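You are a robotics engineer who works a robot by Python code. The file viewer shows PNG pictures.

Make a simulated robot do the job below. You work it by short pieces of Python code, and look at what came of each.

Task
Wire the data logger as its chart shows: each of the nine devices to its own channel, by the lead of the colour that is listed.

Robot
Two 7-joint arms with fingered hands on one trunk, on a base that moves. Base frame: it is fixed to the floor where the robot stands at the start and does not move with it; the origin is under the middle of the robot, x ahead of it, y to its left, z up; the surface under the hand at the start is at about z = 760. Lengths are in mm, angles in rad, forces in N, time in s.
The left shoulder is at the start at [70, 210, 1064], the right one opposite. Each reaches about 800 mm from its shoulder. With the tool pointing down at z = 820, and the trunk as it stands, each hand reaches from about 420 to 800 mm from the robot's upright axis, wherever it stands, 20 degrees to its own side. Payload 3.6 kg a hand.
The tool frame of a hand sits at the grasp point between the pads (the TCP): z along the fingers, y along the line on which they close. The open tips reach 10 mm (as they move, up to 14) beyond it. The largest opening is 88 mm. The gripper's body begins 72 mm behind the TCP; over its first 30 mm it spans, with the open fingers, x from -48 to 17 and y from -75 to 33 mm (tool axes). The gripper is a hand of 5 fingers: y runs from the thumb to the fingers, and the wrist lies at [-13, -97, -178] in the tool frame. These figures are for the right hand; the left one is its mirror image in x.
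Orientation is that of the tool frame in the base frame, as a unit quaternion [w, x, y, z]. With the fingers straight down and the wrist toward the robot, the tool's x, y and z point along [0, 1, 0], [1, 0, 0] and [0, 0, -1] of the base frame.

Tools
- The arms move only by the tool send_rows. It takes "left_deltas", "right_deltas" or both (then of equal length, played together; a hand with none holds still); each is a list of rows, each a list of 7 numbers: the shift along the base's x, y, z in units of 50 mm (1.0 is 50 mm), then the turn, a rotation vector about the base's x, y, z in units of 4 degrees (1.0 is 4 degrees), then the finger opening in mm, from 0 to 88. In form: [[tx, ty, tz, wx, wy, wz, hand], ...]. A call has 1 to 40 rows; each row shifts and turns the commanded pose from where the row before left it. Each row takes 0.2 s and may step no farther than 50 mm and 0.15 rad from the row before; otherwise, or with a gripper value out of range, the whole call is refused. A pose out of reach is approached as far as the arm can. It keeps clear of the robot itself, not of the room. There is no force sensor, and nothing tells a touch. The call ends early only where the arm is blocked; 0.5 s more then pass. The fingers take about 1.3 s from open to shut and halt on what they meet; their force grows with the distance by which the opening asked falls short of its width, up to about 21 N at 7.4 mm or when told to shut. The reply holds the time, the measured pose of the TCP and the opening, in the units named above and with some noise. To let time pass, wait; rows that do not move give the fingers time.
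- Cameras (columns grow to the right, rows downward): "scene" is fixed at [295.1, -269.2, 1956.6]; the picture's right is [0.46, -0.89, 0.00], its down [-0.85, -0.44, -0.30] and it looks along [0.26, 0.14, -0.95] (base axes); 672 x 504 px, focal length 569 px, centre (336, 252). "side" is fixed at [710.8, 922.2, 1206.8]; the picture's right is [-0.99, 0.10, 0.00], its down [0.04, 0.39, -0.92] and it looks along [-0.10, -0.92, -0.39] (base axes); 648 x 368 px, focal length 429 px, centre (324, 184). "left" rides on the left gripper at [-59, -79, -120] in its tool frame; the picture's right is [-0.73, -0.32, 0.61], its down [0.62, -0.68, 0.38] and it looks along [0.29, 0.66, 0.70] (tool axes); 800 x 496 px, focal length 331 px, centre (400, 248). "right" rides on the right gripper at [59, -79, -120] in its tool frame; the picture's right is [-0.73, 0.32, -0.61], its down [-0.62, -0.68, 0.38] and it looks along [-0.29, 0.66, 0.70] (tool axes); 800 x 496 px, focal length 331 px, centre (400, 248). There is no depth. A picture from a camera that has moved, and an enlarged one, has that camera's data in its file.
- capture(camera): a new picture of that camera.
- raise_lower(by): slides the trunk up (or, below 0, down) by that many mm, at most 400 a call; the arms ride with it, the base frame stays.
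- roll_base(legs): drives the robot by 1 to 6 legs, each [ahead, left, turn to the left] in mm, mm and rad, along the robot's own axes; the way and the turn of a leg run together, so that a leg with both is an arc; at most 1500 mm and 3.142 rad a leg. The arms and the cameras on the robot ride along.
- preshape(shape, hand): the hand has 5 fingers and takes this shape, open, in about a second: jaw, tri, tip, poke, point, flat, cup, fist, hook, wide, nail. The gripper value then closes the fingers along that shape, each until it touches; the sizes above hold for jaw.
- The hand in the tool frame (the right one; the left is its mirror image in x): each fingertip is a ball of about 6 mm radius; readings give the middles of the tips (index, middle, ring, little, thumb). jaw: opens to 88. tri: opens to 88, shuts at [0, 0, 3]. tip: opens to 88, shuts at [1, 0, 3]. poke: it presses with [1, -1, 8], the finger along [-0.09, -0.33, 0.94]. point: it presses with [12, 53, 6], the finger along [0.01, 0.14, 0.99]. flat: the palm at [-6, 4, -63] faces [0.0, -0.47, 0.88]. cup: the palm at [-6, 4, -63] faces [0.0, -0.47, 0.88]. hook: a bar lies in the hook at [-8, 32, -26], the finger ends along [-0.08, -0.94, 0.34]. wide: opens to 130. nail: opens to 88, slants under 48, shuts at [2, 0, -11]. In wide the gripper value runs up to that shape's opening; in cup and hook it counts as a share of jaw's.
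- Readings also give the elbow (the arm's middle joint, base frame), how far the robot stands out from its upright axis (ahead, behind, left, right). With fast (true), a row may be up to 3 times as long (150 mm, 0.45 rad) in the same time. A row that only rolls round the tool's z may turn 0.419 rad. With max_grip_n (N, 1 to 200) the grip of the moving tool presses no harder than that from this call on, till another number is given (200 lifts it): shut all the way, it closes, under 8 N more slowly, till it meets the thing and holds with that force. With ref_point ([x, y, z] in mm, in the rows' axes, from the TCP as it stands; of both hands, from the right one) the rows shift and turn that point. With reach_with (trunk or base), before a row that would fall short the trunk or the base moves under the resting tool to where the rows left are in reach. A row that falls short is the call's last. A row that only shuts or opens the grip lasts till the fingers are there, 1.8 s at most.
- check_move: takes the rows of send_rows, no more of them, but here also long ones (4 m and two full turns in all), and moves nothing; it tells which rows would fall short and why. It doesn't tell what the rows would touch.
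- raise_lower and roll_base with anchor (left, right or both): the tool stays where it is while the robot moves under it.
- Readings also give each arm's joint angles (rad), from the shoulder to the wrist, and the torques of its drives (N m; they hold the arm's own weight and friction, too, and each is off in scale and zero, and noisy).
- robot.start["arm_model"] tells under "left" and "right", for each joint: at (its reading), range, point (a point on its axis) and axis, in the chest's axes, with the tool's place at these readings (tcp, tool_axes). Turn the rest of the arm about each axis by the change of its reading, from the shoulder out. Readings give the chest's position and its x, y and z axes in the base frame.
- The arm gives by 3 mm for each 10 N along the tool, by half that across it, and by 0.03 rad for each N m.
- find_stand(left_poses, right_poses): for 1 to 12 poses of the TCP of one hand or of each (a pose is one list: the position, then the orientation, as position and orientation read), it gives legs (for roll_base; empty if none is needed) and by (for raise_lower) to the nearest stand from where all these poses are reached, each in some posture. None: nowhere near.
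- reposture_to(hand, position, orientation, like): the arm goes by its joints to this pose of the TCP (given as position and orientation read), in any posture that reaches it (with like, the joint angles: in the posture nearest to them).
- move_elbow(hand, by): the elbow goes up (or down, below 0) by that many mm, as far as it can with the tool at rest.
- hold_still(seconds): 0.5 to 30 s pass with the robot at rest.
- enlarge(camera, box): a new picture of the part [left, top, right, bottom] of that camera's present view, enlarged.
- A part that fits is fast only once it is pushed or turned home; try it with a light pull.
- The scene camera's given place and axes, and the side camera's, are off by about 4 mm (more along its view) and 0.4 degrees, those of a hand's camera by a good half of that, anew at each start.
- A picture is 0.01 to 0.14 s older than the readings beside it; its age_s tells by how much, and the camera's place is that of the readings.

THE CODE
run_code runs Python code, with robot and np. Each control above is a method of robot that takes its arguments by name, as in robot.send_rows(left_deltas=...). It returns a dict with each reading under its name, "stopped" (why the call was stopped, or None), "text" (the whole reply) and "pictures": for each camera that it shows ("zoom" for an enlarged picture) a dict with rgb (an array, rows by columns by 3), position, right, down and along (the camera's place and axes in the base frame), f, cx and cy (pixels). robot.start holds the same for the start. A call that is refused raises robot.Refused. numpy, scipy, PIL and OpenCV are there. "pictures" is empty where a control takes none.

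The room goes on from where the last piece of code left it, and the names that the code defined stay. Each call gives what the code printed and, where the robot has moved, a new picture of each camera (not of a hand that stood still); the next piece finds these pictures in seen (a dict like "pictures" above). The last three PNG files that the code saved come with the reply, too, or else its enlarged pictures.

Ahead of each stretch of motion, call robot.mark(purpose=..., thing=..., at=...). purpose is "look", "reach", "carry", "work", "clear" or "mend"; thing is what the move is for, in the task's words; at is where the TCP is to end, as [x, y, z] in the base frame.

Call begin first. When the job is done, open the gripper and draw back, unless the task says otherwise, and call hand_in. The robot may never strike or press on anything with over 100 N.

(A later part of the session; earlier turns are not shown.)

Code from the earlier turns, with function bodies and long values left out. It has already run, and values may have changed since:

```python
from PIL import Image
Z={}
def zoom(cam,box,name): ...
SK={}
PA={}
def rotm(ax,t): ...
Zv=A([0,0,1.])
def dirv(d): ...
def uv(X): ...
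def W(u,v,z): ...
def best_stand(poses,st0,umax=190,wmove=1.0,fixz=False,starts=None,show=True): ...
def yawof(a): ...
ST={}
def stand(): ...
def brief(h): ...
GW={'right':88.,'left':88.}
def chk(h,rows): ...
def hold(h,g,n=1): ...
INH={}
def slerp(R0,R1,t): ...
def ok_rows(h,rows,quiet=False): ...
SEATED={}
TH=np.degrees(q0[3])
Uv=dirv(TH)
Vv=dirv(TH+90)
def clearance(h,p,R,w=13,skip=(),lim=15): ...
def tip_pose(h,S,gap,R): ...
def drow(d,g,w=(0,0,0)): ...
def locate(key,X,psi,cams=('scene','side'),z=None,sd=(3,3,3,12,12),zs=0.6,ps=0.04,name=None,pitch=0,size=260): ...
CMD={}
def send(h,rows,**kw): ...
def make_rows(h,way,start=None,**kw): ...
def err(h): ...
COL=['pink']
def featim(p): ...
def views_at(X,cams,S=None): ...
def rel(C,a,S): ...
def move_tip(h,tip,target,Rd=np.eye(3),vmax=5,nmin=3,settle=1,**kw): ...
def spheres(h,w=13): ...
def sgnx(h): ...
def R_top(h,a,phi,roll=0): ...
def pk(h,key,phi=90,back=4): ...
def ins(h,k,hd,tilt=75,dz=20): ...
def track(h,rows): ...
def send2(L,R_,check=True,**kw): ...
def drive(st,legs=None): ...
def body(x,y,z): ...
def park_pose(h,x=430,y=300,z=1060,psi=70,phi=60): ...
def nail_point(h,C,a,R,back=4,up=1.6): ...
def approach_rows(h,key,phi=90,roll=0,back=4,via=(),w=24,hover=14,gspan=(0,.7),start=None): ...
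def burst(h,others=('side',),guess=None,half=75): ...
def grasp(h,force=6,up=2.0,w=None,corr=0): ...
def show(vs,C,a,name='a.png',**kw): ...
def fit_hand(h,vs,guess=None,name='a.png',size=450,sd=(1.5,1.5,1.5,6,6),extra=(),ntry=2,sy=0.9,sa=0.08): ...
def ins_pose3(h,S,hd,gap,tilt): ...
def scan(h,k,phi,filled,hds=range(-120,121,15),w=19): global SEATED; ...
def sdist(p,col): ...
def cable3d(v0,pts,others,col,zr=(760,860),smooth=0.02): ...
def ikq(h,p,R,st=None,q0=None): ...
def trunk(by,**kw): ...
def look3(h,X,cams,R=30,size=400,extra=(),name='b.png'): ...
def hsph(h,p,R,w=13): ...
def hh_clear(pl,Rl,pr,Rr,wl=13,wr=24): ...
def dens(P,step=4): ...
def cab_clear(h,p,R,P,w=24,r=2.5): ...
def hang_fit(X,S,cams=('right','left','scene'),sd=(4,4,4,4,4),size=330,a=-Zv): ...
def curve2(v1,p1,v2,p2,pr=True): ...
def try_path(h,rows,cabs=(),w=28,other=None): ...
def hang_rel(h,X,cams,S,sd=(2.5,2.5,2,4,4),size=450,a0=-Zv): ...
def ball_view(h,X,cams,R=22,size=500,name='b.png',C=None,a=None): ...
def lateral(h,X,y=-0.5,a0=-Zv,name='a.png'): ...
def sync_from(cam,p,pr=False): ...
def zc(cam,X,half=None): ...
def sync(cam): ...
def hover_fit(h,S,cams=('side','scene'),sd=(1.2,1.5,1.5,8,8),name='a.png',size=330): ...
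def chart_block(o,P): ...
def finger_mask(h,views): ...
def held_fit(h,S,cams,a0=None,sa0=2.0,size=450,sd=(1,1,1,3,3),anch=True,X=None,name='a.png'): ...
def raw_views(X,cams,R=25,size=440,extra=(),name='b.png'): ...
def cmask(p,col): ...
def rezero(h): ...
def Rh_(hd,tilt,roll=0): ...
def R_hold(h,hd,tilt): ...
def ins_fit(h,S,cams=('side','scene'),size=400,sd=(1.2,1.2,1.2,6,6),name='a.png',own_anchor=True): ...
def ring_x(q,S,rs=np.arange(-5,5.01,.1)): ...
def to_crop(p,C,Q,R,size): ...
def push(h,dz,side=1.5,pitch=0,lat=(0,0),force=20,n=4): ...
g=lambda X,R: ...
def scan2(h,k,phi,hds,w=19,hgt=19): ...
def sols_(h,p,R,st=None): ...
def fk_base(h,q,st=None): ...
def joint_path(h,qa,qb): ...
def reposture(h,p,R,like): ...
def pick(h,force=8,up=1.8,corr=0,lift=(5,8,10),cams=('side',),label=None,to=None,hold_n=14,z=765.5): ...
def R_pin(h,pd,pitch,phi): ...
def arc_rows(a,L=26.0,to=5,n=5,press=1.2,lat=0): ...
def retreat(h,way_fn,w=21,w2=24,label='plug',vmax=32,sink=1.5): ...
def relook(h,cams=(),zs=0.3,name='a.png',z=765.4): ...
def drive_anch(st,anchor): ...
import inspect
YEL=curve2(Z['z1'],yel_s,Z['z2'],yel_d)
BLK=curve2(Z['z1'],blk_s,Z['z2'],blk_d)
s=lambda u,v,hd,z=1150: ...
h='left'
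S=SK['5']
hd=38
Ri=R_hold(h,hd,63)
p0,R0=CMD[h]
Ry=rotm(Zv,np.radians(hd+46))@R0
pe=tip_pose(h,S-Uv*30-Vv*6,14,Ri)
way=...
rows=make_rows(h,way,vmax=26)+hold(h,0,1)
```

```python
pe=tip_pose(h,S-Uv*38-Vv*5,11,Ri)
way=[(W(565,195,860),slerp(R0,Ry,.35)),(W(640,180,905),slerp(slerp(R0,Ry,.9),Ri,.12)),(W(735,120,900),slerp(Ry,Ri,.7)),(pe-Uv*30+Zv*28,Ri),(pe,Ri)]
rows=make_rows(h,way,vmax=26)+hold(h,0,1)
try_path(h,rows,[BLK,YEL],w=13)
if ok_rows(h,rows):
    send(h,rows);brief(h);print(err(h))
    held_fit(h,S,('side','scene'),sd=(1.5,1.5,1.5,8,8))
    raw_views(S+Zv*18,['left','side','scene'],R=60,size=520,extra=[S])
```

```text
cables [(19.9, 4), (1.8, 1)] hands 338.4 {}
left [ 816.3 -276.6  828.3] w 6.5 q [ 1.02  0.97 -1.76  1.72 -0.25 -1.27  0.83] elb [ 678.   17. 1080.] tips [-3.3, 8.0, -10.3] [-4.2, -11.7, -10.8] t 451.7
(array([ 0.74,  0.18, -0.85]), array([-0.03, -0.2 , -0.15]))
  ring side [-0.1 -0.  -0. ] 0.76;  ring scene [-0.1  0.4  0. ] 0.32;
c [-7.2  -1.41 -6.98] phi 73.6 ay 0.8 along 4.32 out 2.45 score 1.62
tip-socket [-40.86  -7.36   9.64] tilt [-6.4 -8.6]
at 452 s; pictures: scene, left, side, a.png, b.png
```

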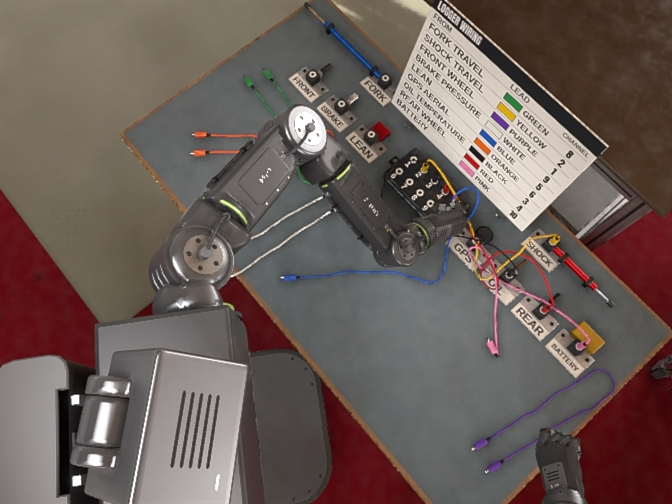

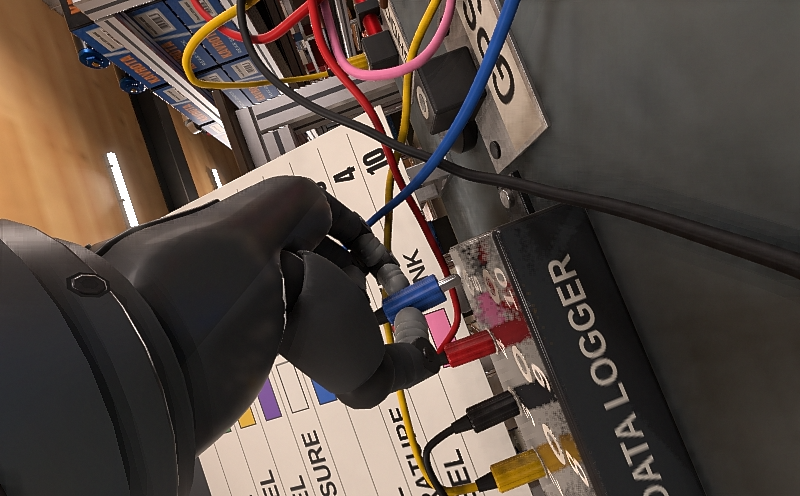

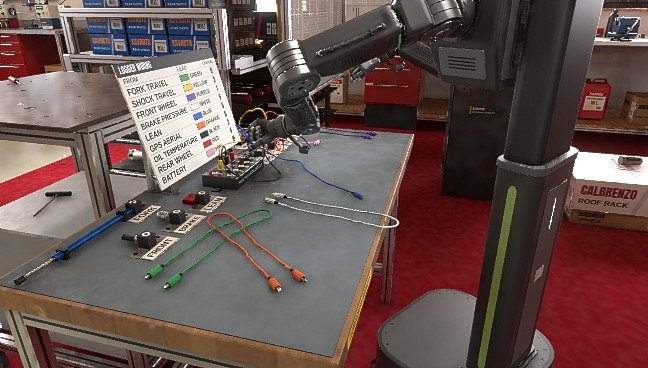

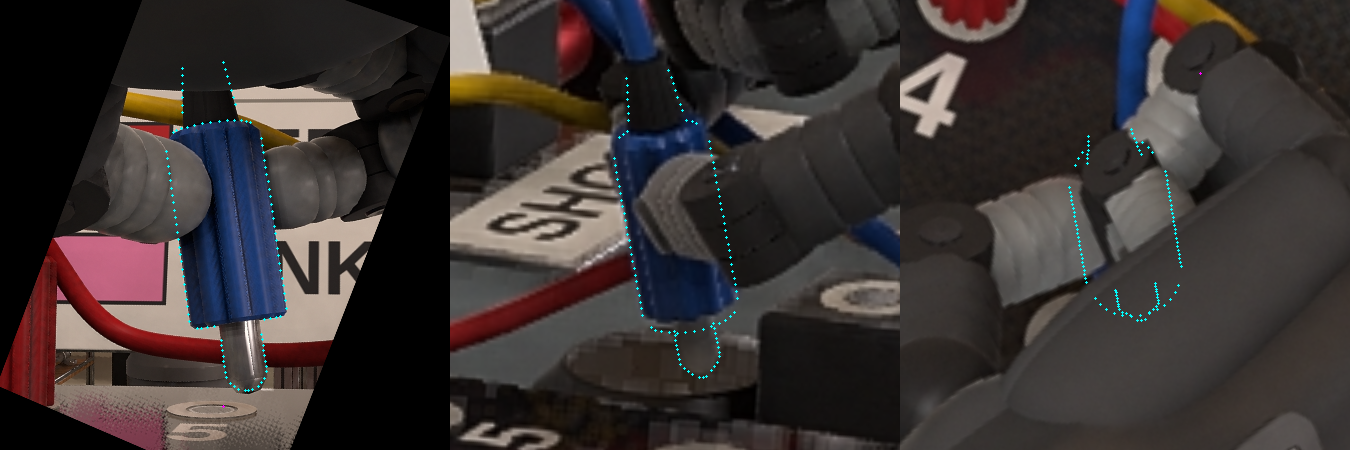

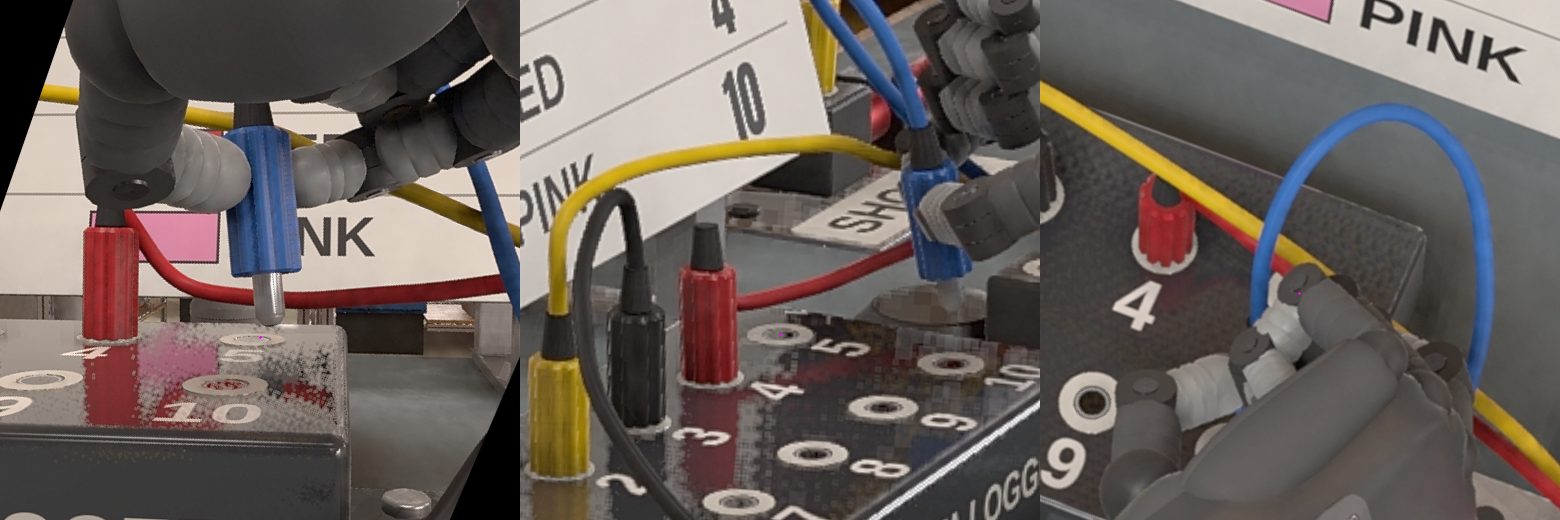

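```python
zoom('left',[340,40,560,260],'z1');zoom('scene',[400,170,520,300],'z2');zoom('right',[300,0,470,130],'z3')
for n_,z_ in zip('abc',('z1','z2','z3')): Image.fromarray(Z[z_]['rgb']).save(n_+'.png')
for t in (63,67,70,73):
    R=R_hold(h,38,t);print(t,clearance(h,tip_pose(h,S,-11,R),R,13,lim=25),uv(R@INH[h][1]*57.3))
```

```text
63 {'logger': (10.5, 0), 'plug4': (9.8, 30)} [ -8.2  -6.7 -56.3]
67 {'logger': (10.6, 0), 'plug4': (11.8, 30)} [ -5.1  -4.2 -56.9]
70 {'table': (20.2, 27), 'logger': (10.6, 0), 'plug4': (13.3, 30)} [ -2.7  -2.4 -57.2]
73 {'table': (13.3, 27), 'logger': (10.6, 0), 'plug4': (14.8, 30)} [ -0.3  -0.6 -57.3]
at 452 s; pictures: a.png, b.png, c.png
```

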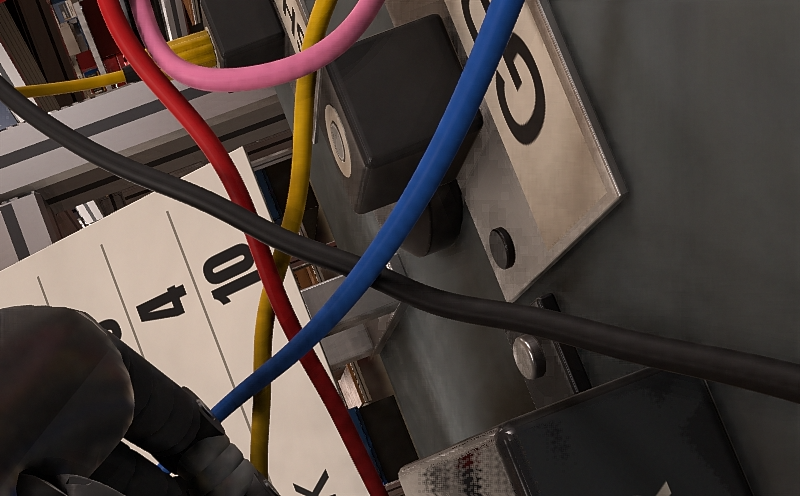

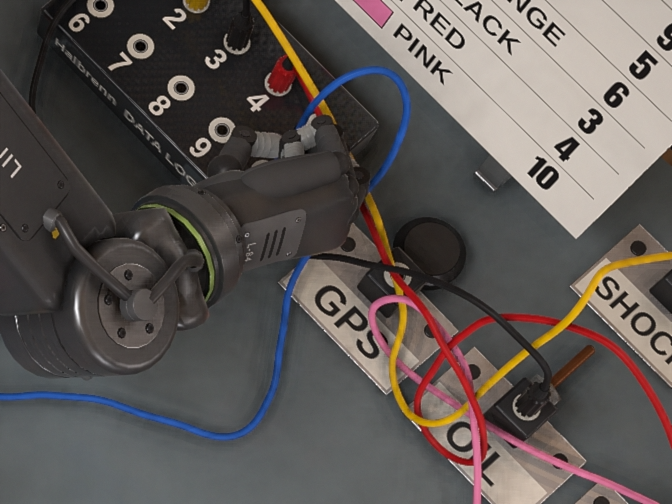

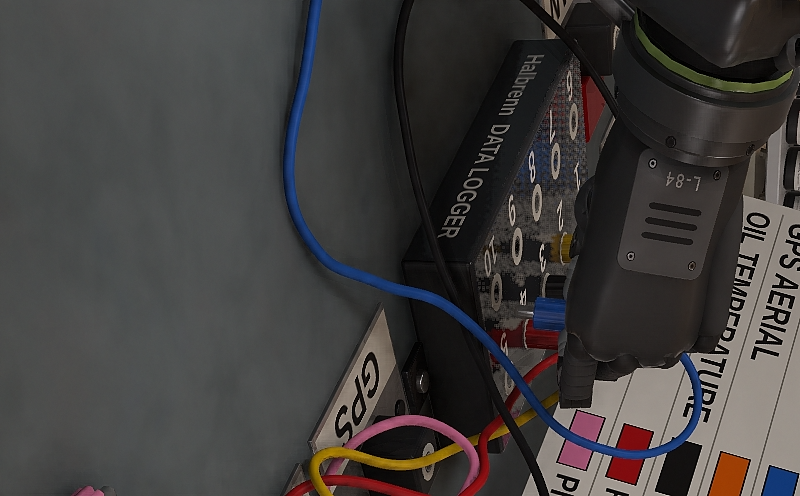

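```python
rezero(h);Ri=R_hold(h,38,70)
pe=tip_pose(h,S-Uv*18,2.5,Ri)
rows=make_rows(h,[(pe,Ri)],vmax=6,wmax=0.04)+hold(h,0,1)
if ok_rows(h,rows):
    send(h,rows);brief(h);print(err(h))
    held_fit(h,S,('side',),sd=(1.2,1.2,1.2,5,5))
    raw_views(S+Zv*14,['left','side'],R=36,size=620,extra=[S])
```

```text
sync left [0. 0. 0.] [-0.  0.  0.]
left [ 835.2 -279.3  823.1] w 6.9 q [ 1.01  0.91 -1.78  1.59 -0.29 -1.27  0.78] elb [ 674.    4. 1075.] tips [-3.3, 8.0, -10.3] [-2.2, -11.9, -12.2] t 453.7
(array([ 0.45, -0.82,  0.9 ]), array([-0.19, -0.05, -0.27]))
  ring side [-0.4 -0.2 -0.1] 0.44;
c [-6.87 -1.98 -7.27] phi 72.5 ay -2.8 along 5.12 out 2.55 score 1.78
tip-socket [-18.37   1.81   4.29] tilt [-3.8  1. ]
at 454 s; pictures: scene, left, side, a.png, b.png
```

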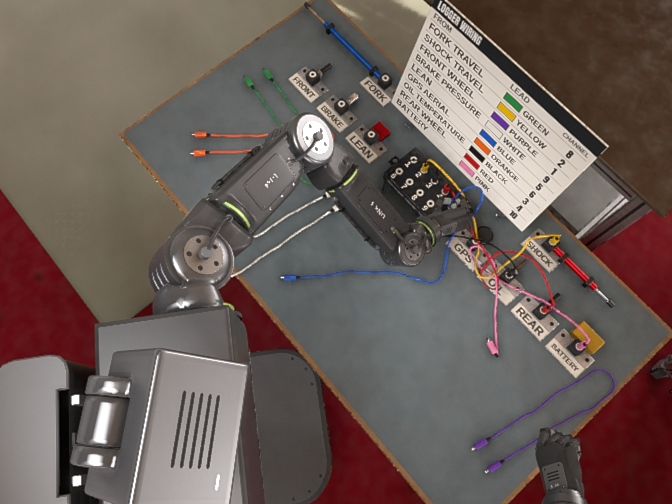

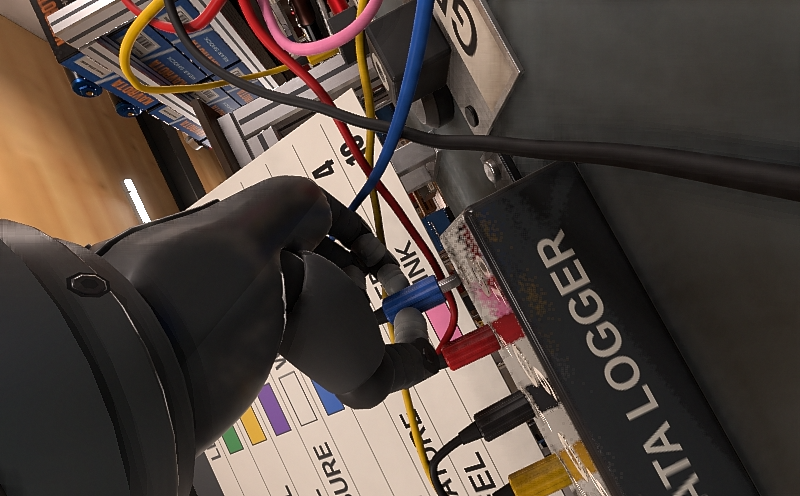

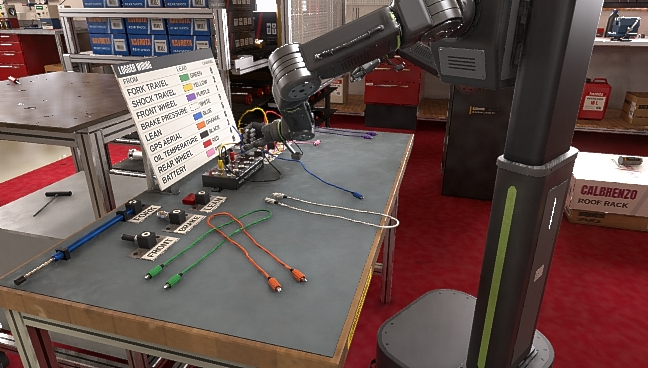

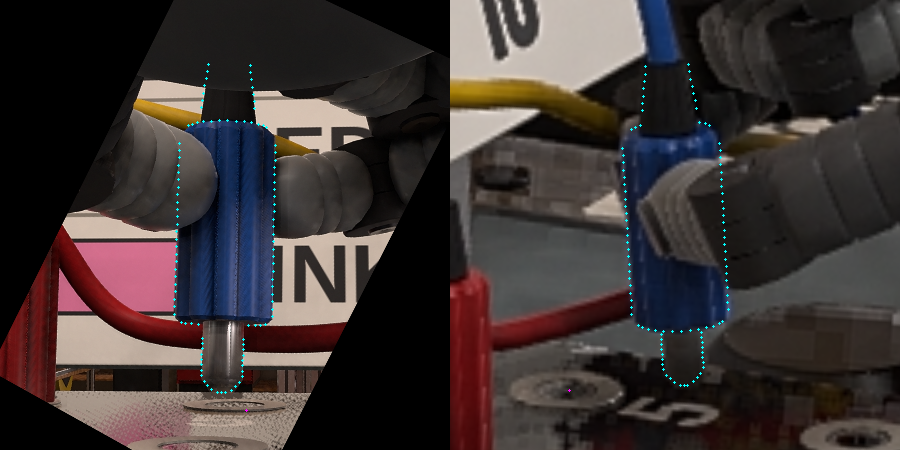

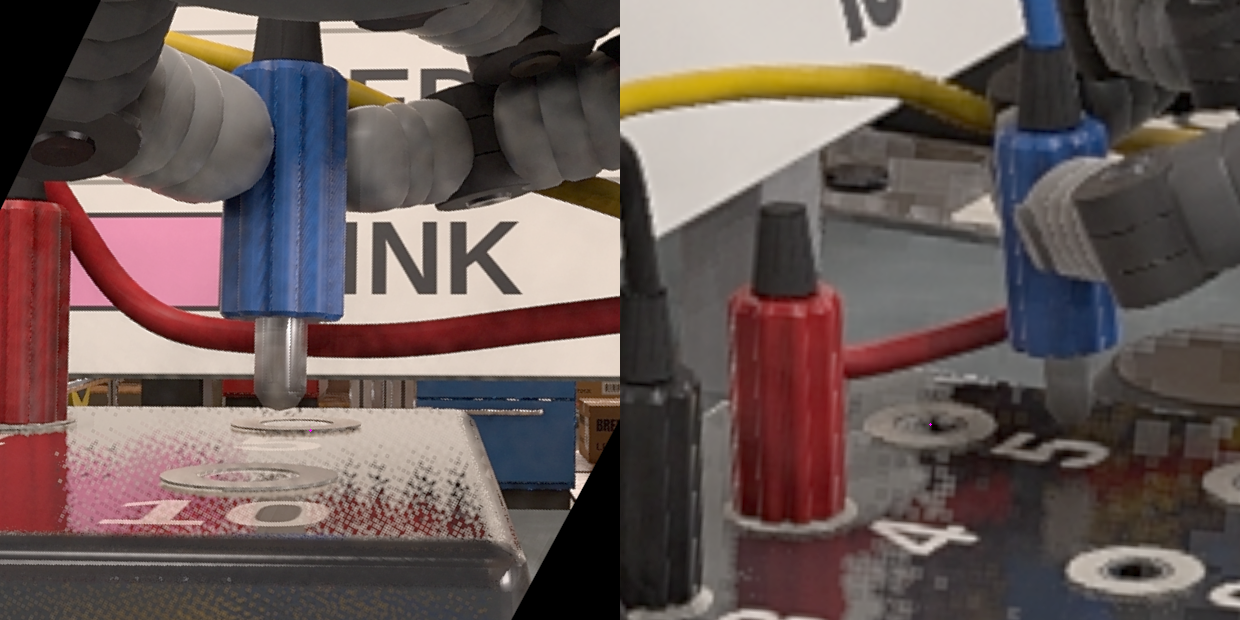

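```python
send(h,[drow(-Zv*1.8-Vv*0.8+Uv*1.0,0)]*2+[drow(Uv*3.2,0)]*4+hold(h,0,1));print(err(h))
vs=raw_views(S+Zv*14,['left','side'],R=36,size=620,extra=[S])
```

```text
(array([ 2.9 , -1.14,  0.1 ]), array([-0.27, -0.13, -0.33]))
at 456 s; pictures: scene, left, side, b.png
```

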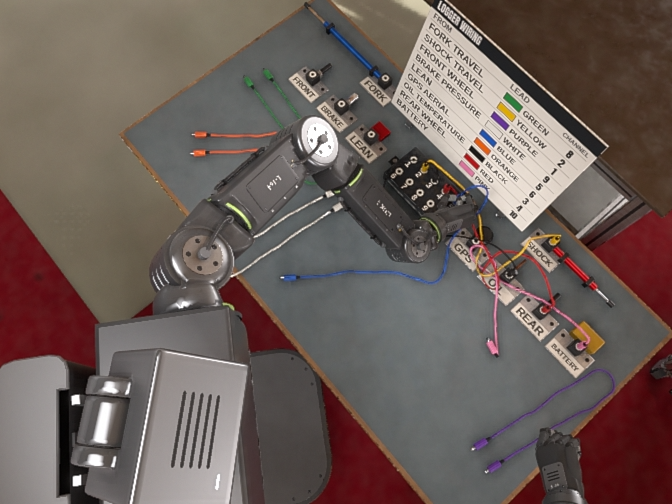

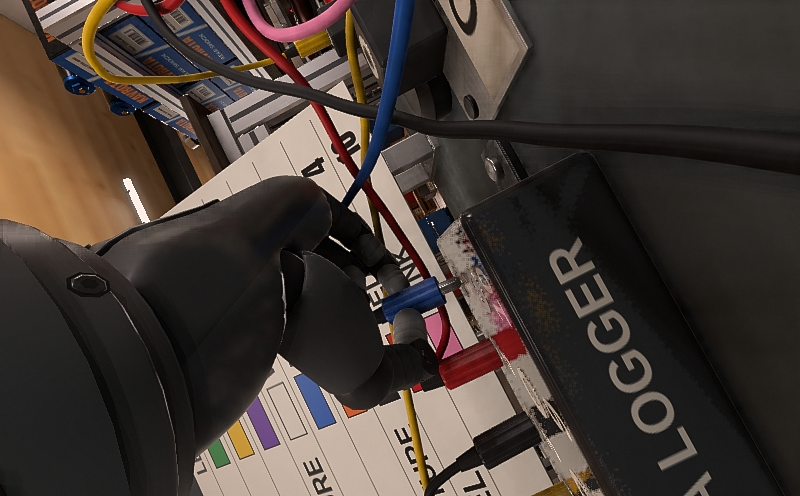

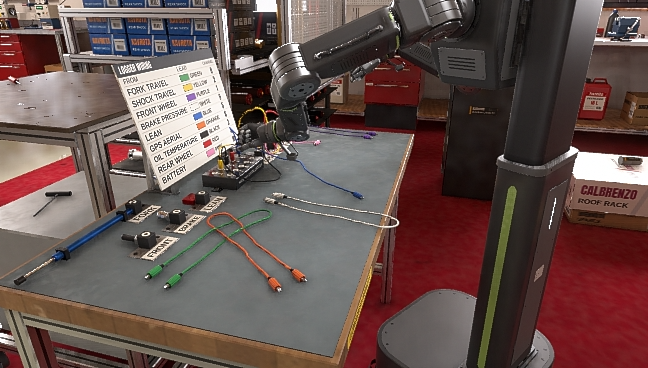

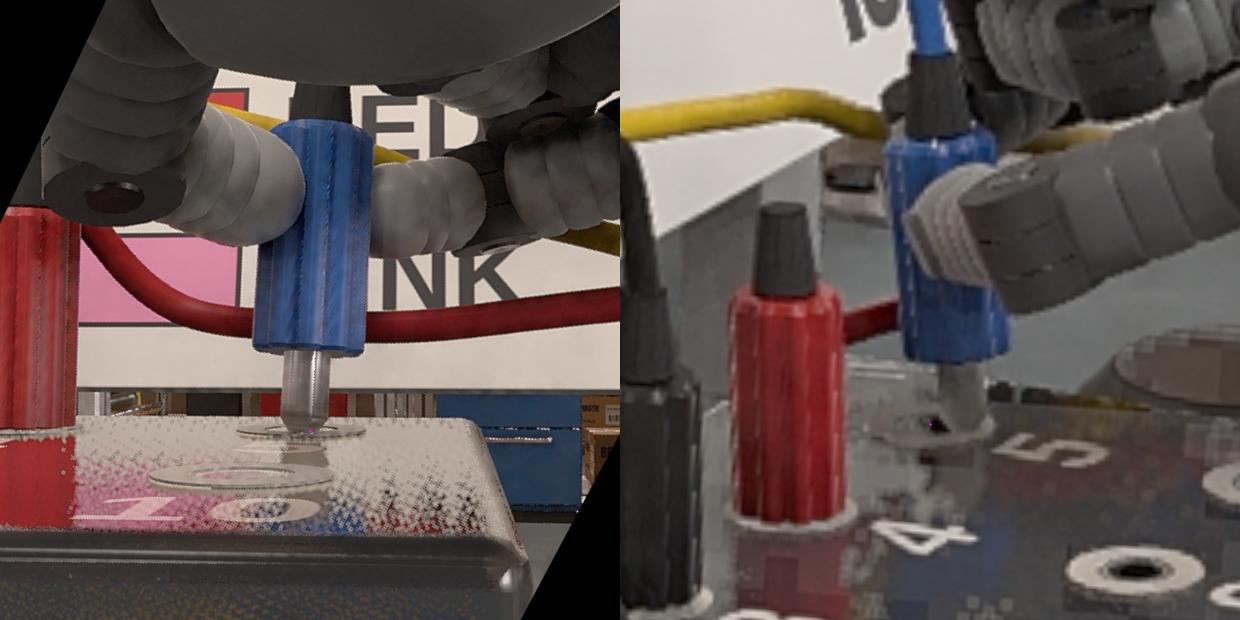

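```python
f=dirv(TH+38)
tip=S+Uv*-3.7+Vv*-0.9+Zv*0.1
move_tip(h,tip,S+Zv*0.4+Uv*0.3,rotm(f,np.radians(-4)),vmax=2,nmin=3,settle=1);print(err(h))
vs=raw_views(S+Zv*14,['left','side'],R=30,size=620,extra=[S])
```

```text
(array([ 1.75, -2.51,  0.91]), array([ 0.02, -0.26, -0.24]))
at 457 s; pictures: scene, left, side, b.png
```

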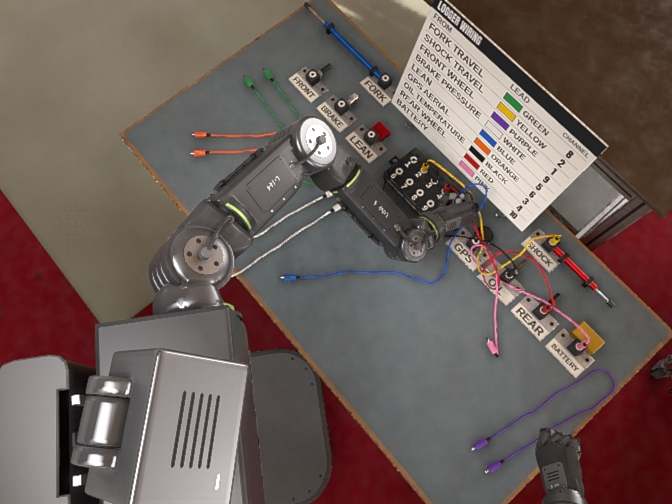

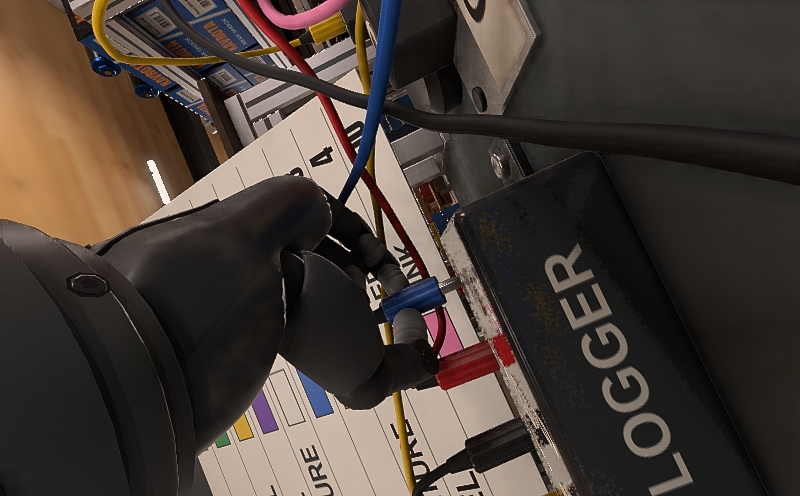

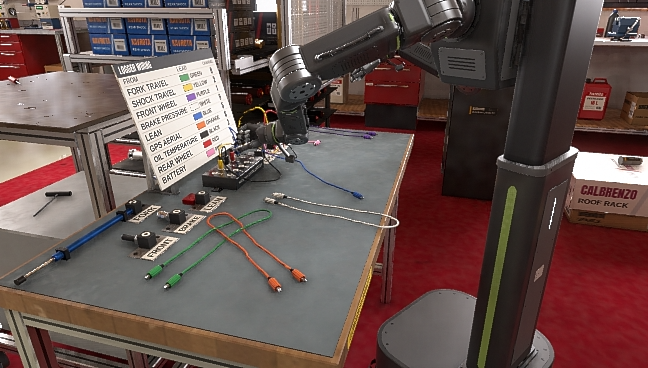

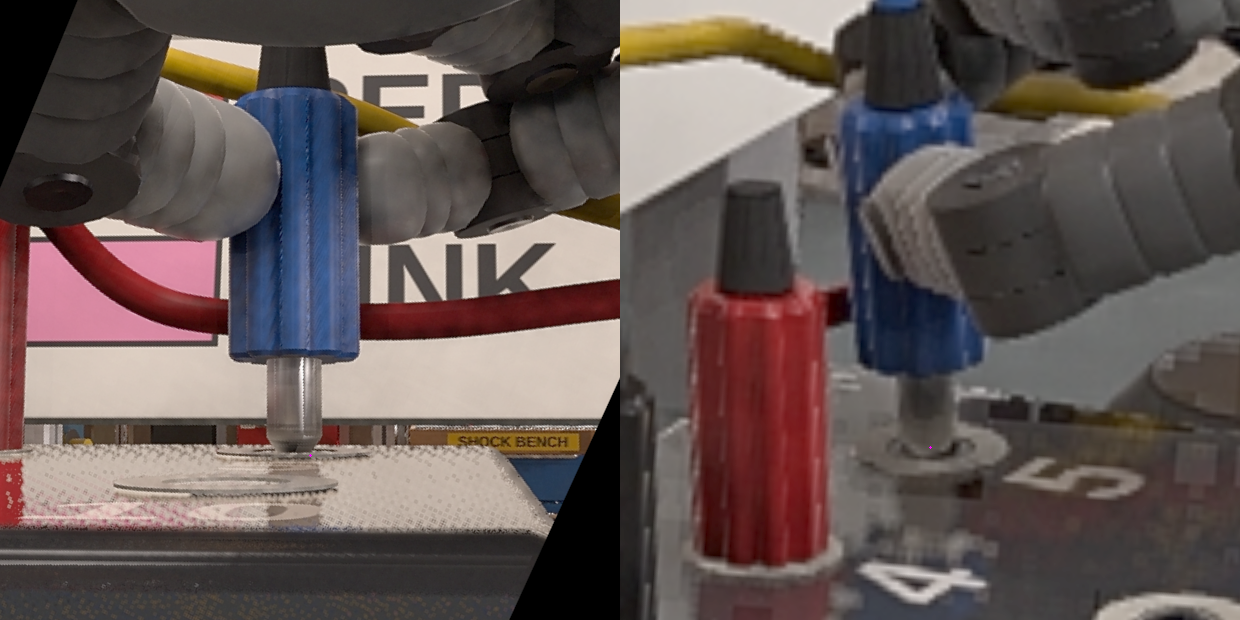

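```python
robot.mark(purpose='work',thing='blue plug into channel 5',at=(CMD[h][0]-Zv*11).tolist())
send(h,[drow(-Zv*1.3-Uv*0.3,0)]*2)
push(h,8.5,side=0,lat=(-1.6,0),n=4)
vs=raw_views(S+Zv*14,['left','side'],R=30,size=620,extra=[S,S+Zv*26]);brief(h)
```

```text
dF [-0.7 -0.4 10. ] [ 1.7  -3.12  3.91]
left [ 850.6 -286.3  812.2] w 5.7 q [ 1.    0.87 -1.79  1.48 -0.36 -1.23  0.9 ] elb [ 670.  -12. 1066.] tips [-3.3, 8.0, -10.3] [1.4, -10.9, -12.4] t 458.9
at 459 s; pictures: scene, left, side, b.png
```

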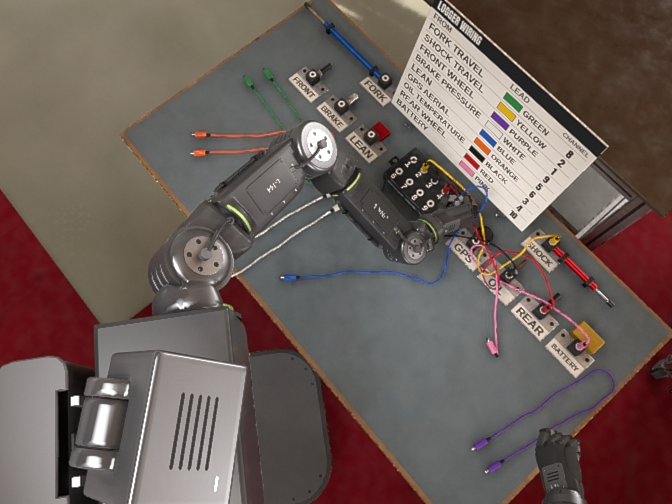

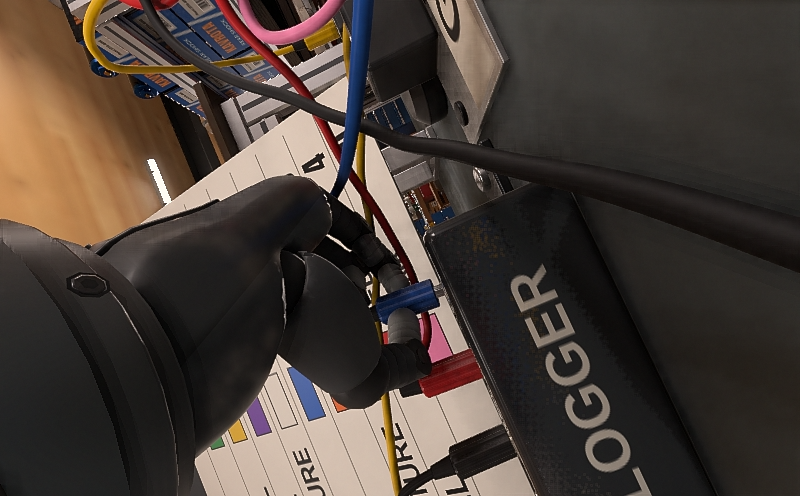

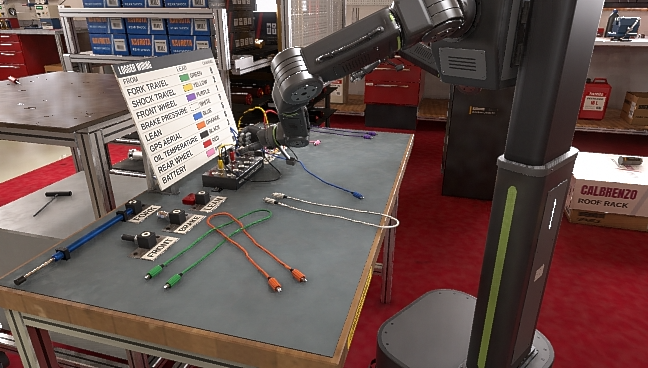

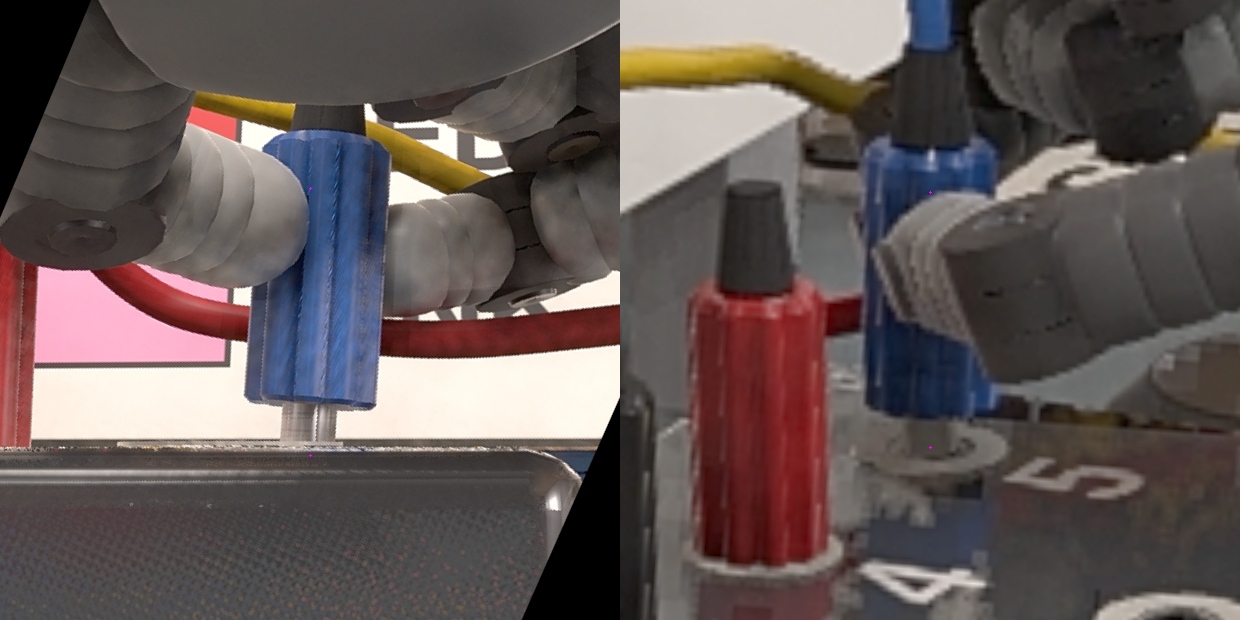

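```python
send(h,[drow(-Uv*0.7+Vv*1.8-Zv*0.5,0)])
push(h,5.2,side=0,lat=(-0.2,0.5),n=3)
vs=raw_views(S+Zv*14,['left','side'],R=30,size=620,extra=[S,S+Zv*26]);brief(h)
```

```text
dF [ 1.5 -0.  -1. ] [ 2.38 -3.79  4.91]
left [ 850.5 -283.7  806.6] w 5.8 q [ 0.98  0.87 -1.79  1.46 -0.37 -1.22  0.91] elb [ 669.   -8. 1065.] tips [-3.3, 8.0, -10.3] [0.0, -9.9, -12.3] t 460.5
at 461 s; pictures: scene, left, side, b.png
```

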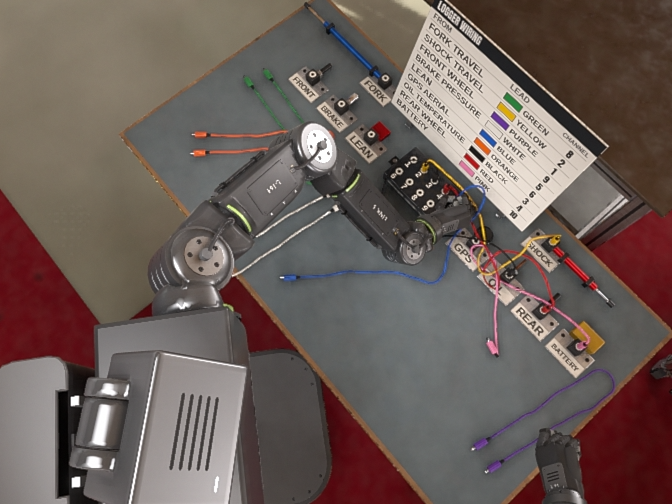

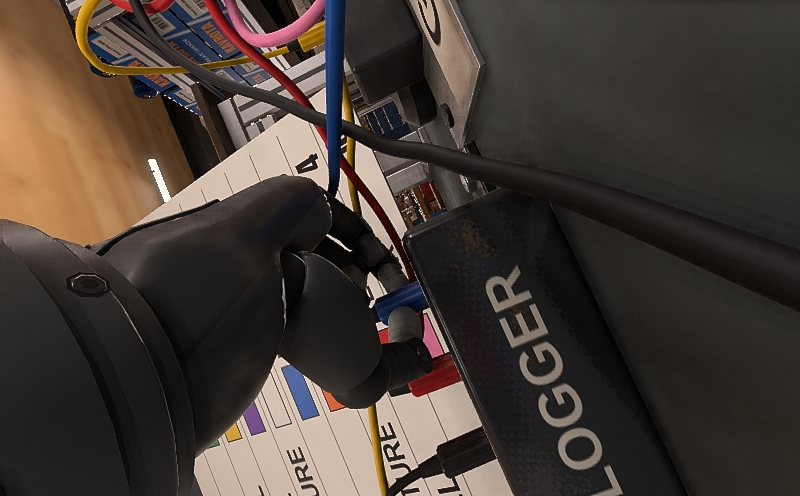

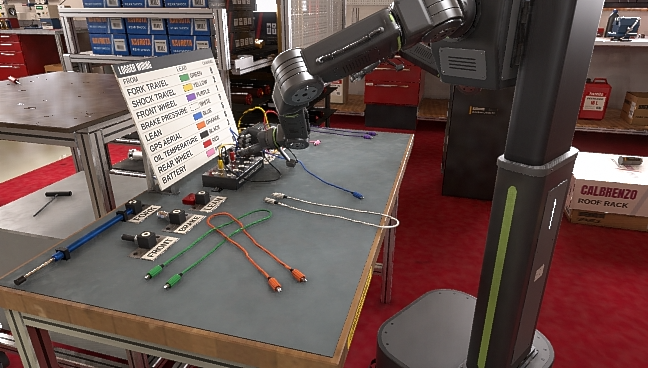

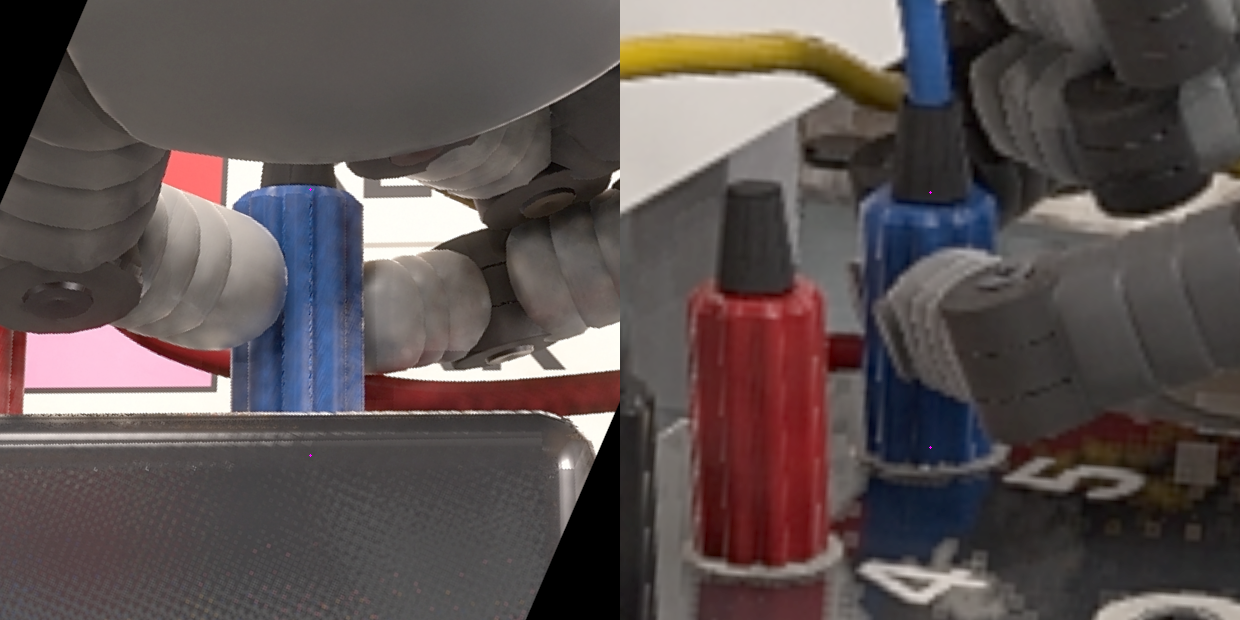

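```python
SEATED['5']='blue'
hds=list(range(-120,91,15))
print('hd      ',' '.join('%3d'%x for x in hds))
base=list(SEATED)
for k,fill in [('FORK',base),('FORK',base+['BRAKE']),('BRAKE',base+['FORK']),('FRONT',base+['FORK','BRAKE']),('LEAN',base+['FORK','BRAKE','1','6']),('1',base+['8','9','10']),('1',base+['8','9','10','6','LEAN']),('6',base+['8','9','10','1','LEAN'])]:
    for hh in('right','left'):
        print('%-5s%s '%(k,hh[0]),scan(hh,k,66,fill,hds),[x for x in fill if x not in base])
zoom('side',[130,185,330,300],'z1');zoom('scene',[225,55,365,160],'z2')
Image.fromarray(Z['z1']['rgb']).save('a.png');Image.fromarray(Z['z2']['rgb']).save('b.png')
```

```text
hd       -120 -105 -90 -75 -60 -45 -30 -15   0  15  30  45  60  75  90
FORK r   10  10  10  -6  10   4   9  10  -6   0  -9 -35 -36 -18  -6 []
FORK l   10  10  10  10  10  10  10  -3   5  10   1  -6  -7 -23 -19 []
FORK r   10  10  10  -6  10   0  -2  10  -6   0  -9 -35 -36 -18  -6 ['BRAKE']
FORK l   10  10  10  10  10  10  10  -3   5  -1  -1  -6  -7 -23 -19 ['BRAKE']
BRAKEr   10  10  10  10  10  10  10  10  10  10  10  10  10  -2 -42 ['FORK']
BRAKEl   10  10  10  10  10  10  10  10  10  10  10  10  10  10  10 ['FORK']
FRONTr   10  10  10  10  10  10  10  10  10  10  10   3  -5   0 -19 ['FORK', 'BRAKE']
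FRONTl   10  10  10  10  10  10  10  10  10  10  10  10  10  10  10 ['FORK', 'BRAKE']
LEAN r   -5   2  10  10  10  10  10  10  10  10   7 -12 -12 -12 -42 ['FORK', 'BRAKE', '1', '6']
LEAN l  -13  -6  10   2  -5   3  10  10  10  10  10  10  10  10   5 ['FORK', 'BRAKE', '1', '6']
1    r    8  10  10  10  10  10   8   0  -7  -8  -8  -6  -8 -26 -49 ['8', '9', '10']
1    l  -30 -40 -48 -18  10  10   8   1  -4  -7  -8   0  -4  -6  -4 ['8', '9', '10']
1    r    7   0   0  -4  -8  -2  -1   0  -7  -8  -8  -6  -8 -26 -49 ['8', '9', '10', '6', 'LEAN']
1    l  -30 -40 -48 -18  -8  -5  -4   1  -4  -7  -8  -2  -8  -6  -4 ['8', '9', '10', '6', 'LEAN']
6    r   -8  -6   2   9  10  10  10  10  10  10   1  -5  -8  -8 -24 ['8', '9', '10', '1', 'LEAN']
6    l  -33 -56 -23   1   3  10  10  10  10  10   8   3  -4  -3  -2 ['8', '9', '10', '1', 'LEAN']
at 461 s; pictures: z2.png, a.png, b.png
```

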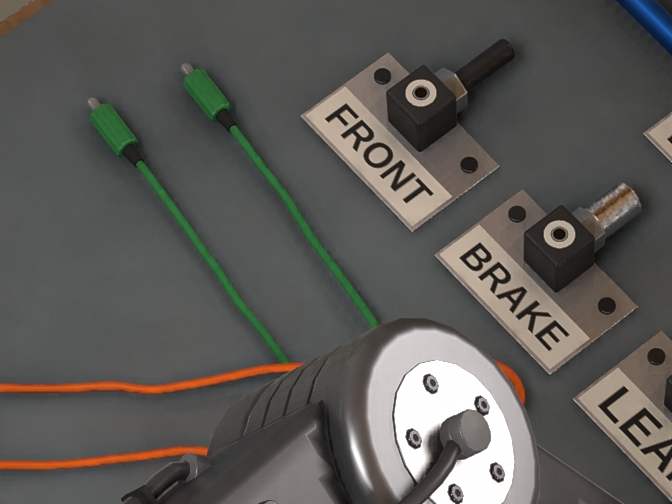

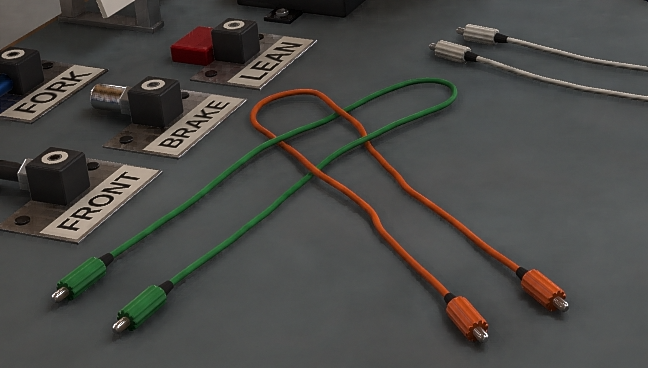

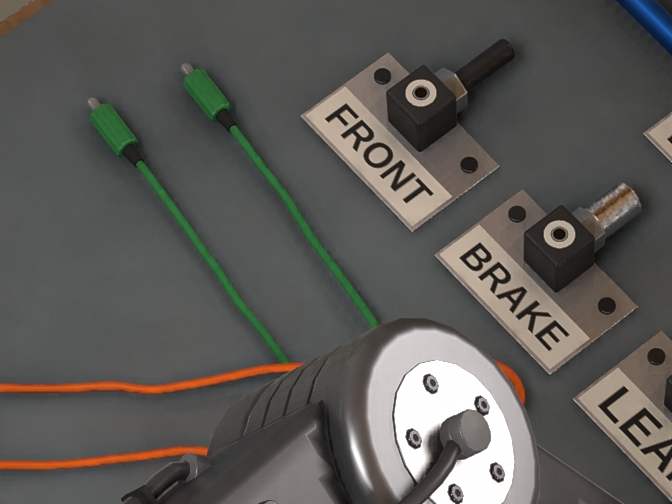

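```python
zoom('side',[205,205,260,245],'z1')
Image.fromarray(np.clip((Z['z1']['rgb']/255.)**0.75*255,0,255).astype(np.uint8)).resize((1296,736),Image.LANCZOS).save('a.png')
```

```text
at 461 s; pictures: z1.png, a.png
```

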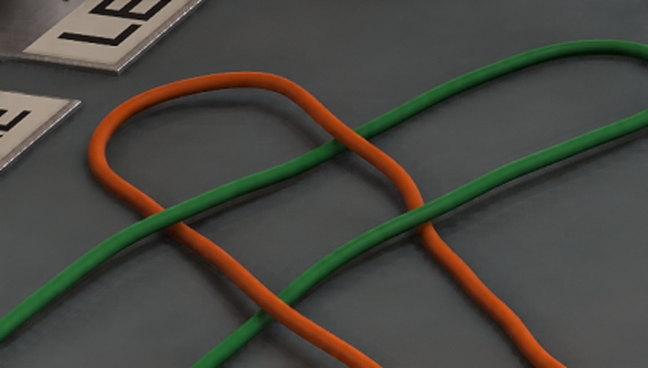

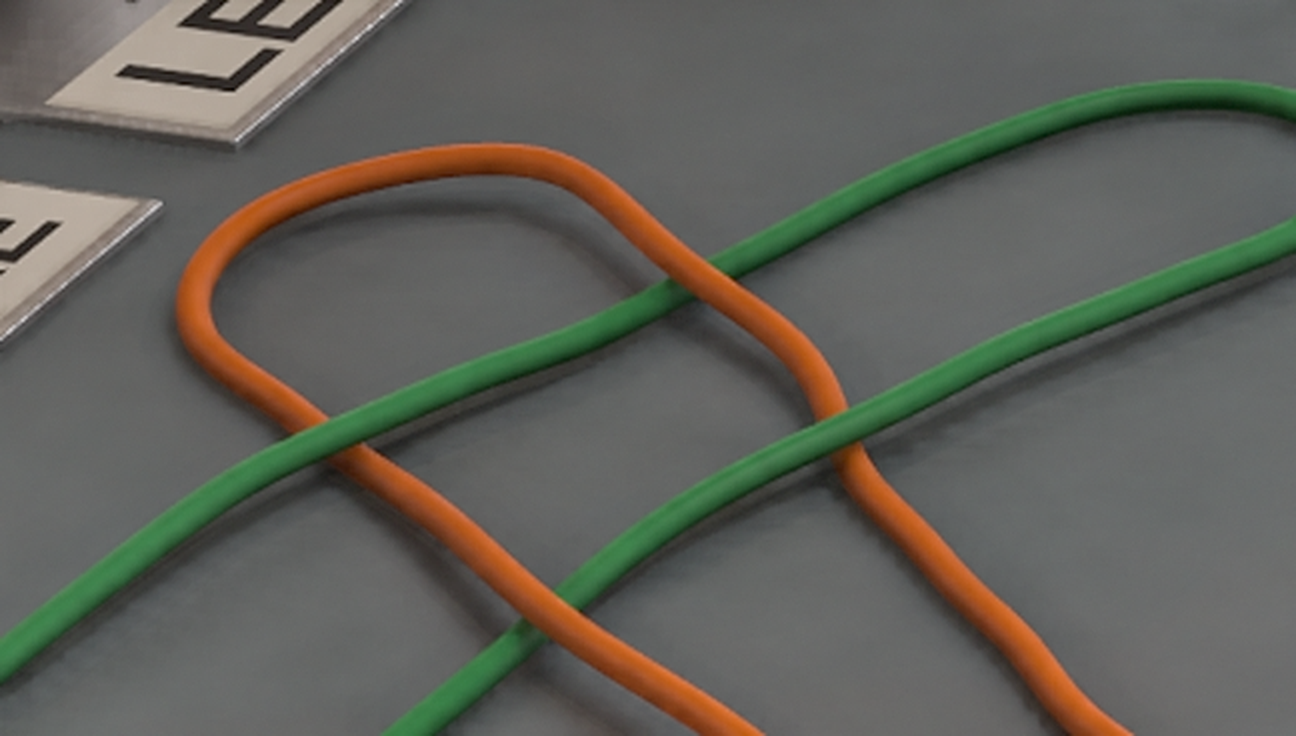

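```python
for key in [('green',0),('green',1),('orange',0),('orange',1)]:
    C,a=PA[key];COL[0]=key[0];locate(key,C,yawof(a))
PA[('green','d')]=(W(598,408,765.4),dirv(TH+183))
hh='right'
poses=[pk(hh,('green',0),65,6),pk(hh,('green','d'),65,6),pk(hh,('orange',0),65,6)]
st,Q=best_stand(poses,stand(),wmove=0.5,starts=[s(150,500,10,1190),s(100,600,0,1190),s(150,400,25,1190)])
print(ST['right_joint angles'],ST['left_joint angles'])
print([ (k,ST[k]) for k in ST if 'stands' in k or 'out' in k])
```

```text
('green', 0) uv [787.1 584.4 765.1] psi(table) 84.8 pitch 0.4 score 2.27 211 0.02
('green', 1) uv [738.6 598.9 765. ] psi(table) 85.1 pitch 0.4 score 2.25 209 0.03
('orange', 0) uv [566.3 560.  765.4] psi(table) 137.7 pitch 0.0 score 2.25 214 0.04
('orange', 1) uv [535.8 524.1 765.2] psi(table) 144.1 pitch 0.1 score 2.25 214 0.04
stand [ 299.  237.    3. 1199.] uv [190.  331.7] rel 25 cost 0.53
   right [ 0.84  0.15 -1.22  0.96  0.17 -0.86  1.78] margin 0.55 elbow z 999
   right [ 0.77  0.75 -1.34  1.51  1.8  -0.87 -0.67] margin 0.54 elbow z 1026
   right [ 0.6   0.45 -1.26  1.66  0.51 -0.73  0.96] margin 0.69 elbow z 964
[0.667, 0.438, -0.391, 1.527, 1.258, -1.229, -1.731] [0.984, 0.866, -1.787, 1.464, -0.368, -1.223, 0.909]
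[('stands out', [632.0, 267.0, 497.0, 401.0]), ("right joints allow a turn about the tool's z of", [1.571, -3.491]), ("left joints allow a turn about the tool's z of", [2.443, -1.396]), ('right hand out of reach, approached as far as the arm can', 'row 1')]
at 461 s; pictures: 1296_zoom.png, 1297_zoom.png, 1298_zoom.png
```

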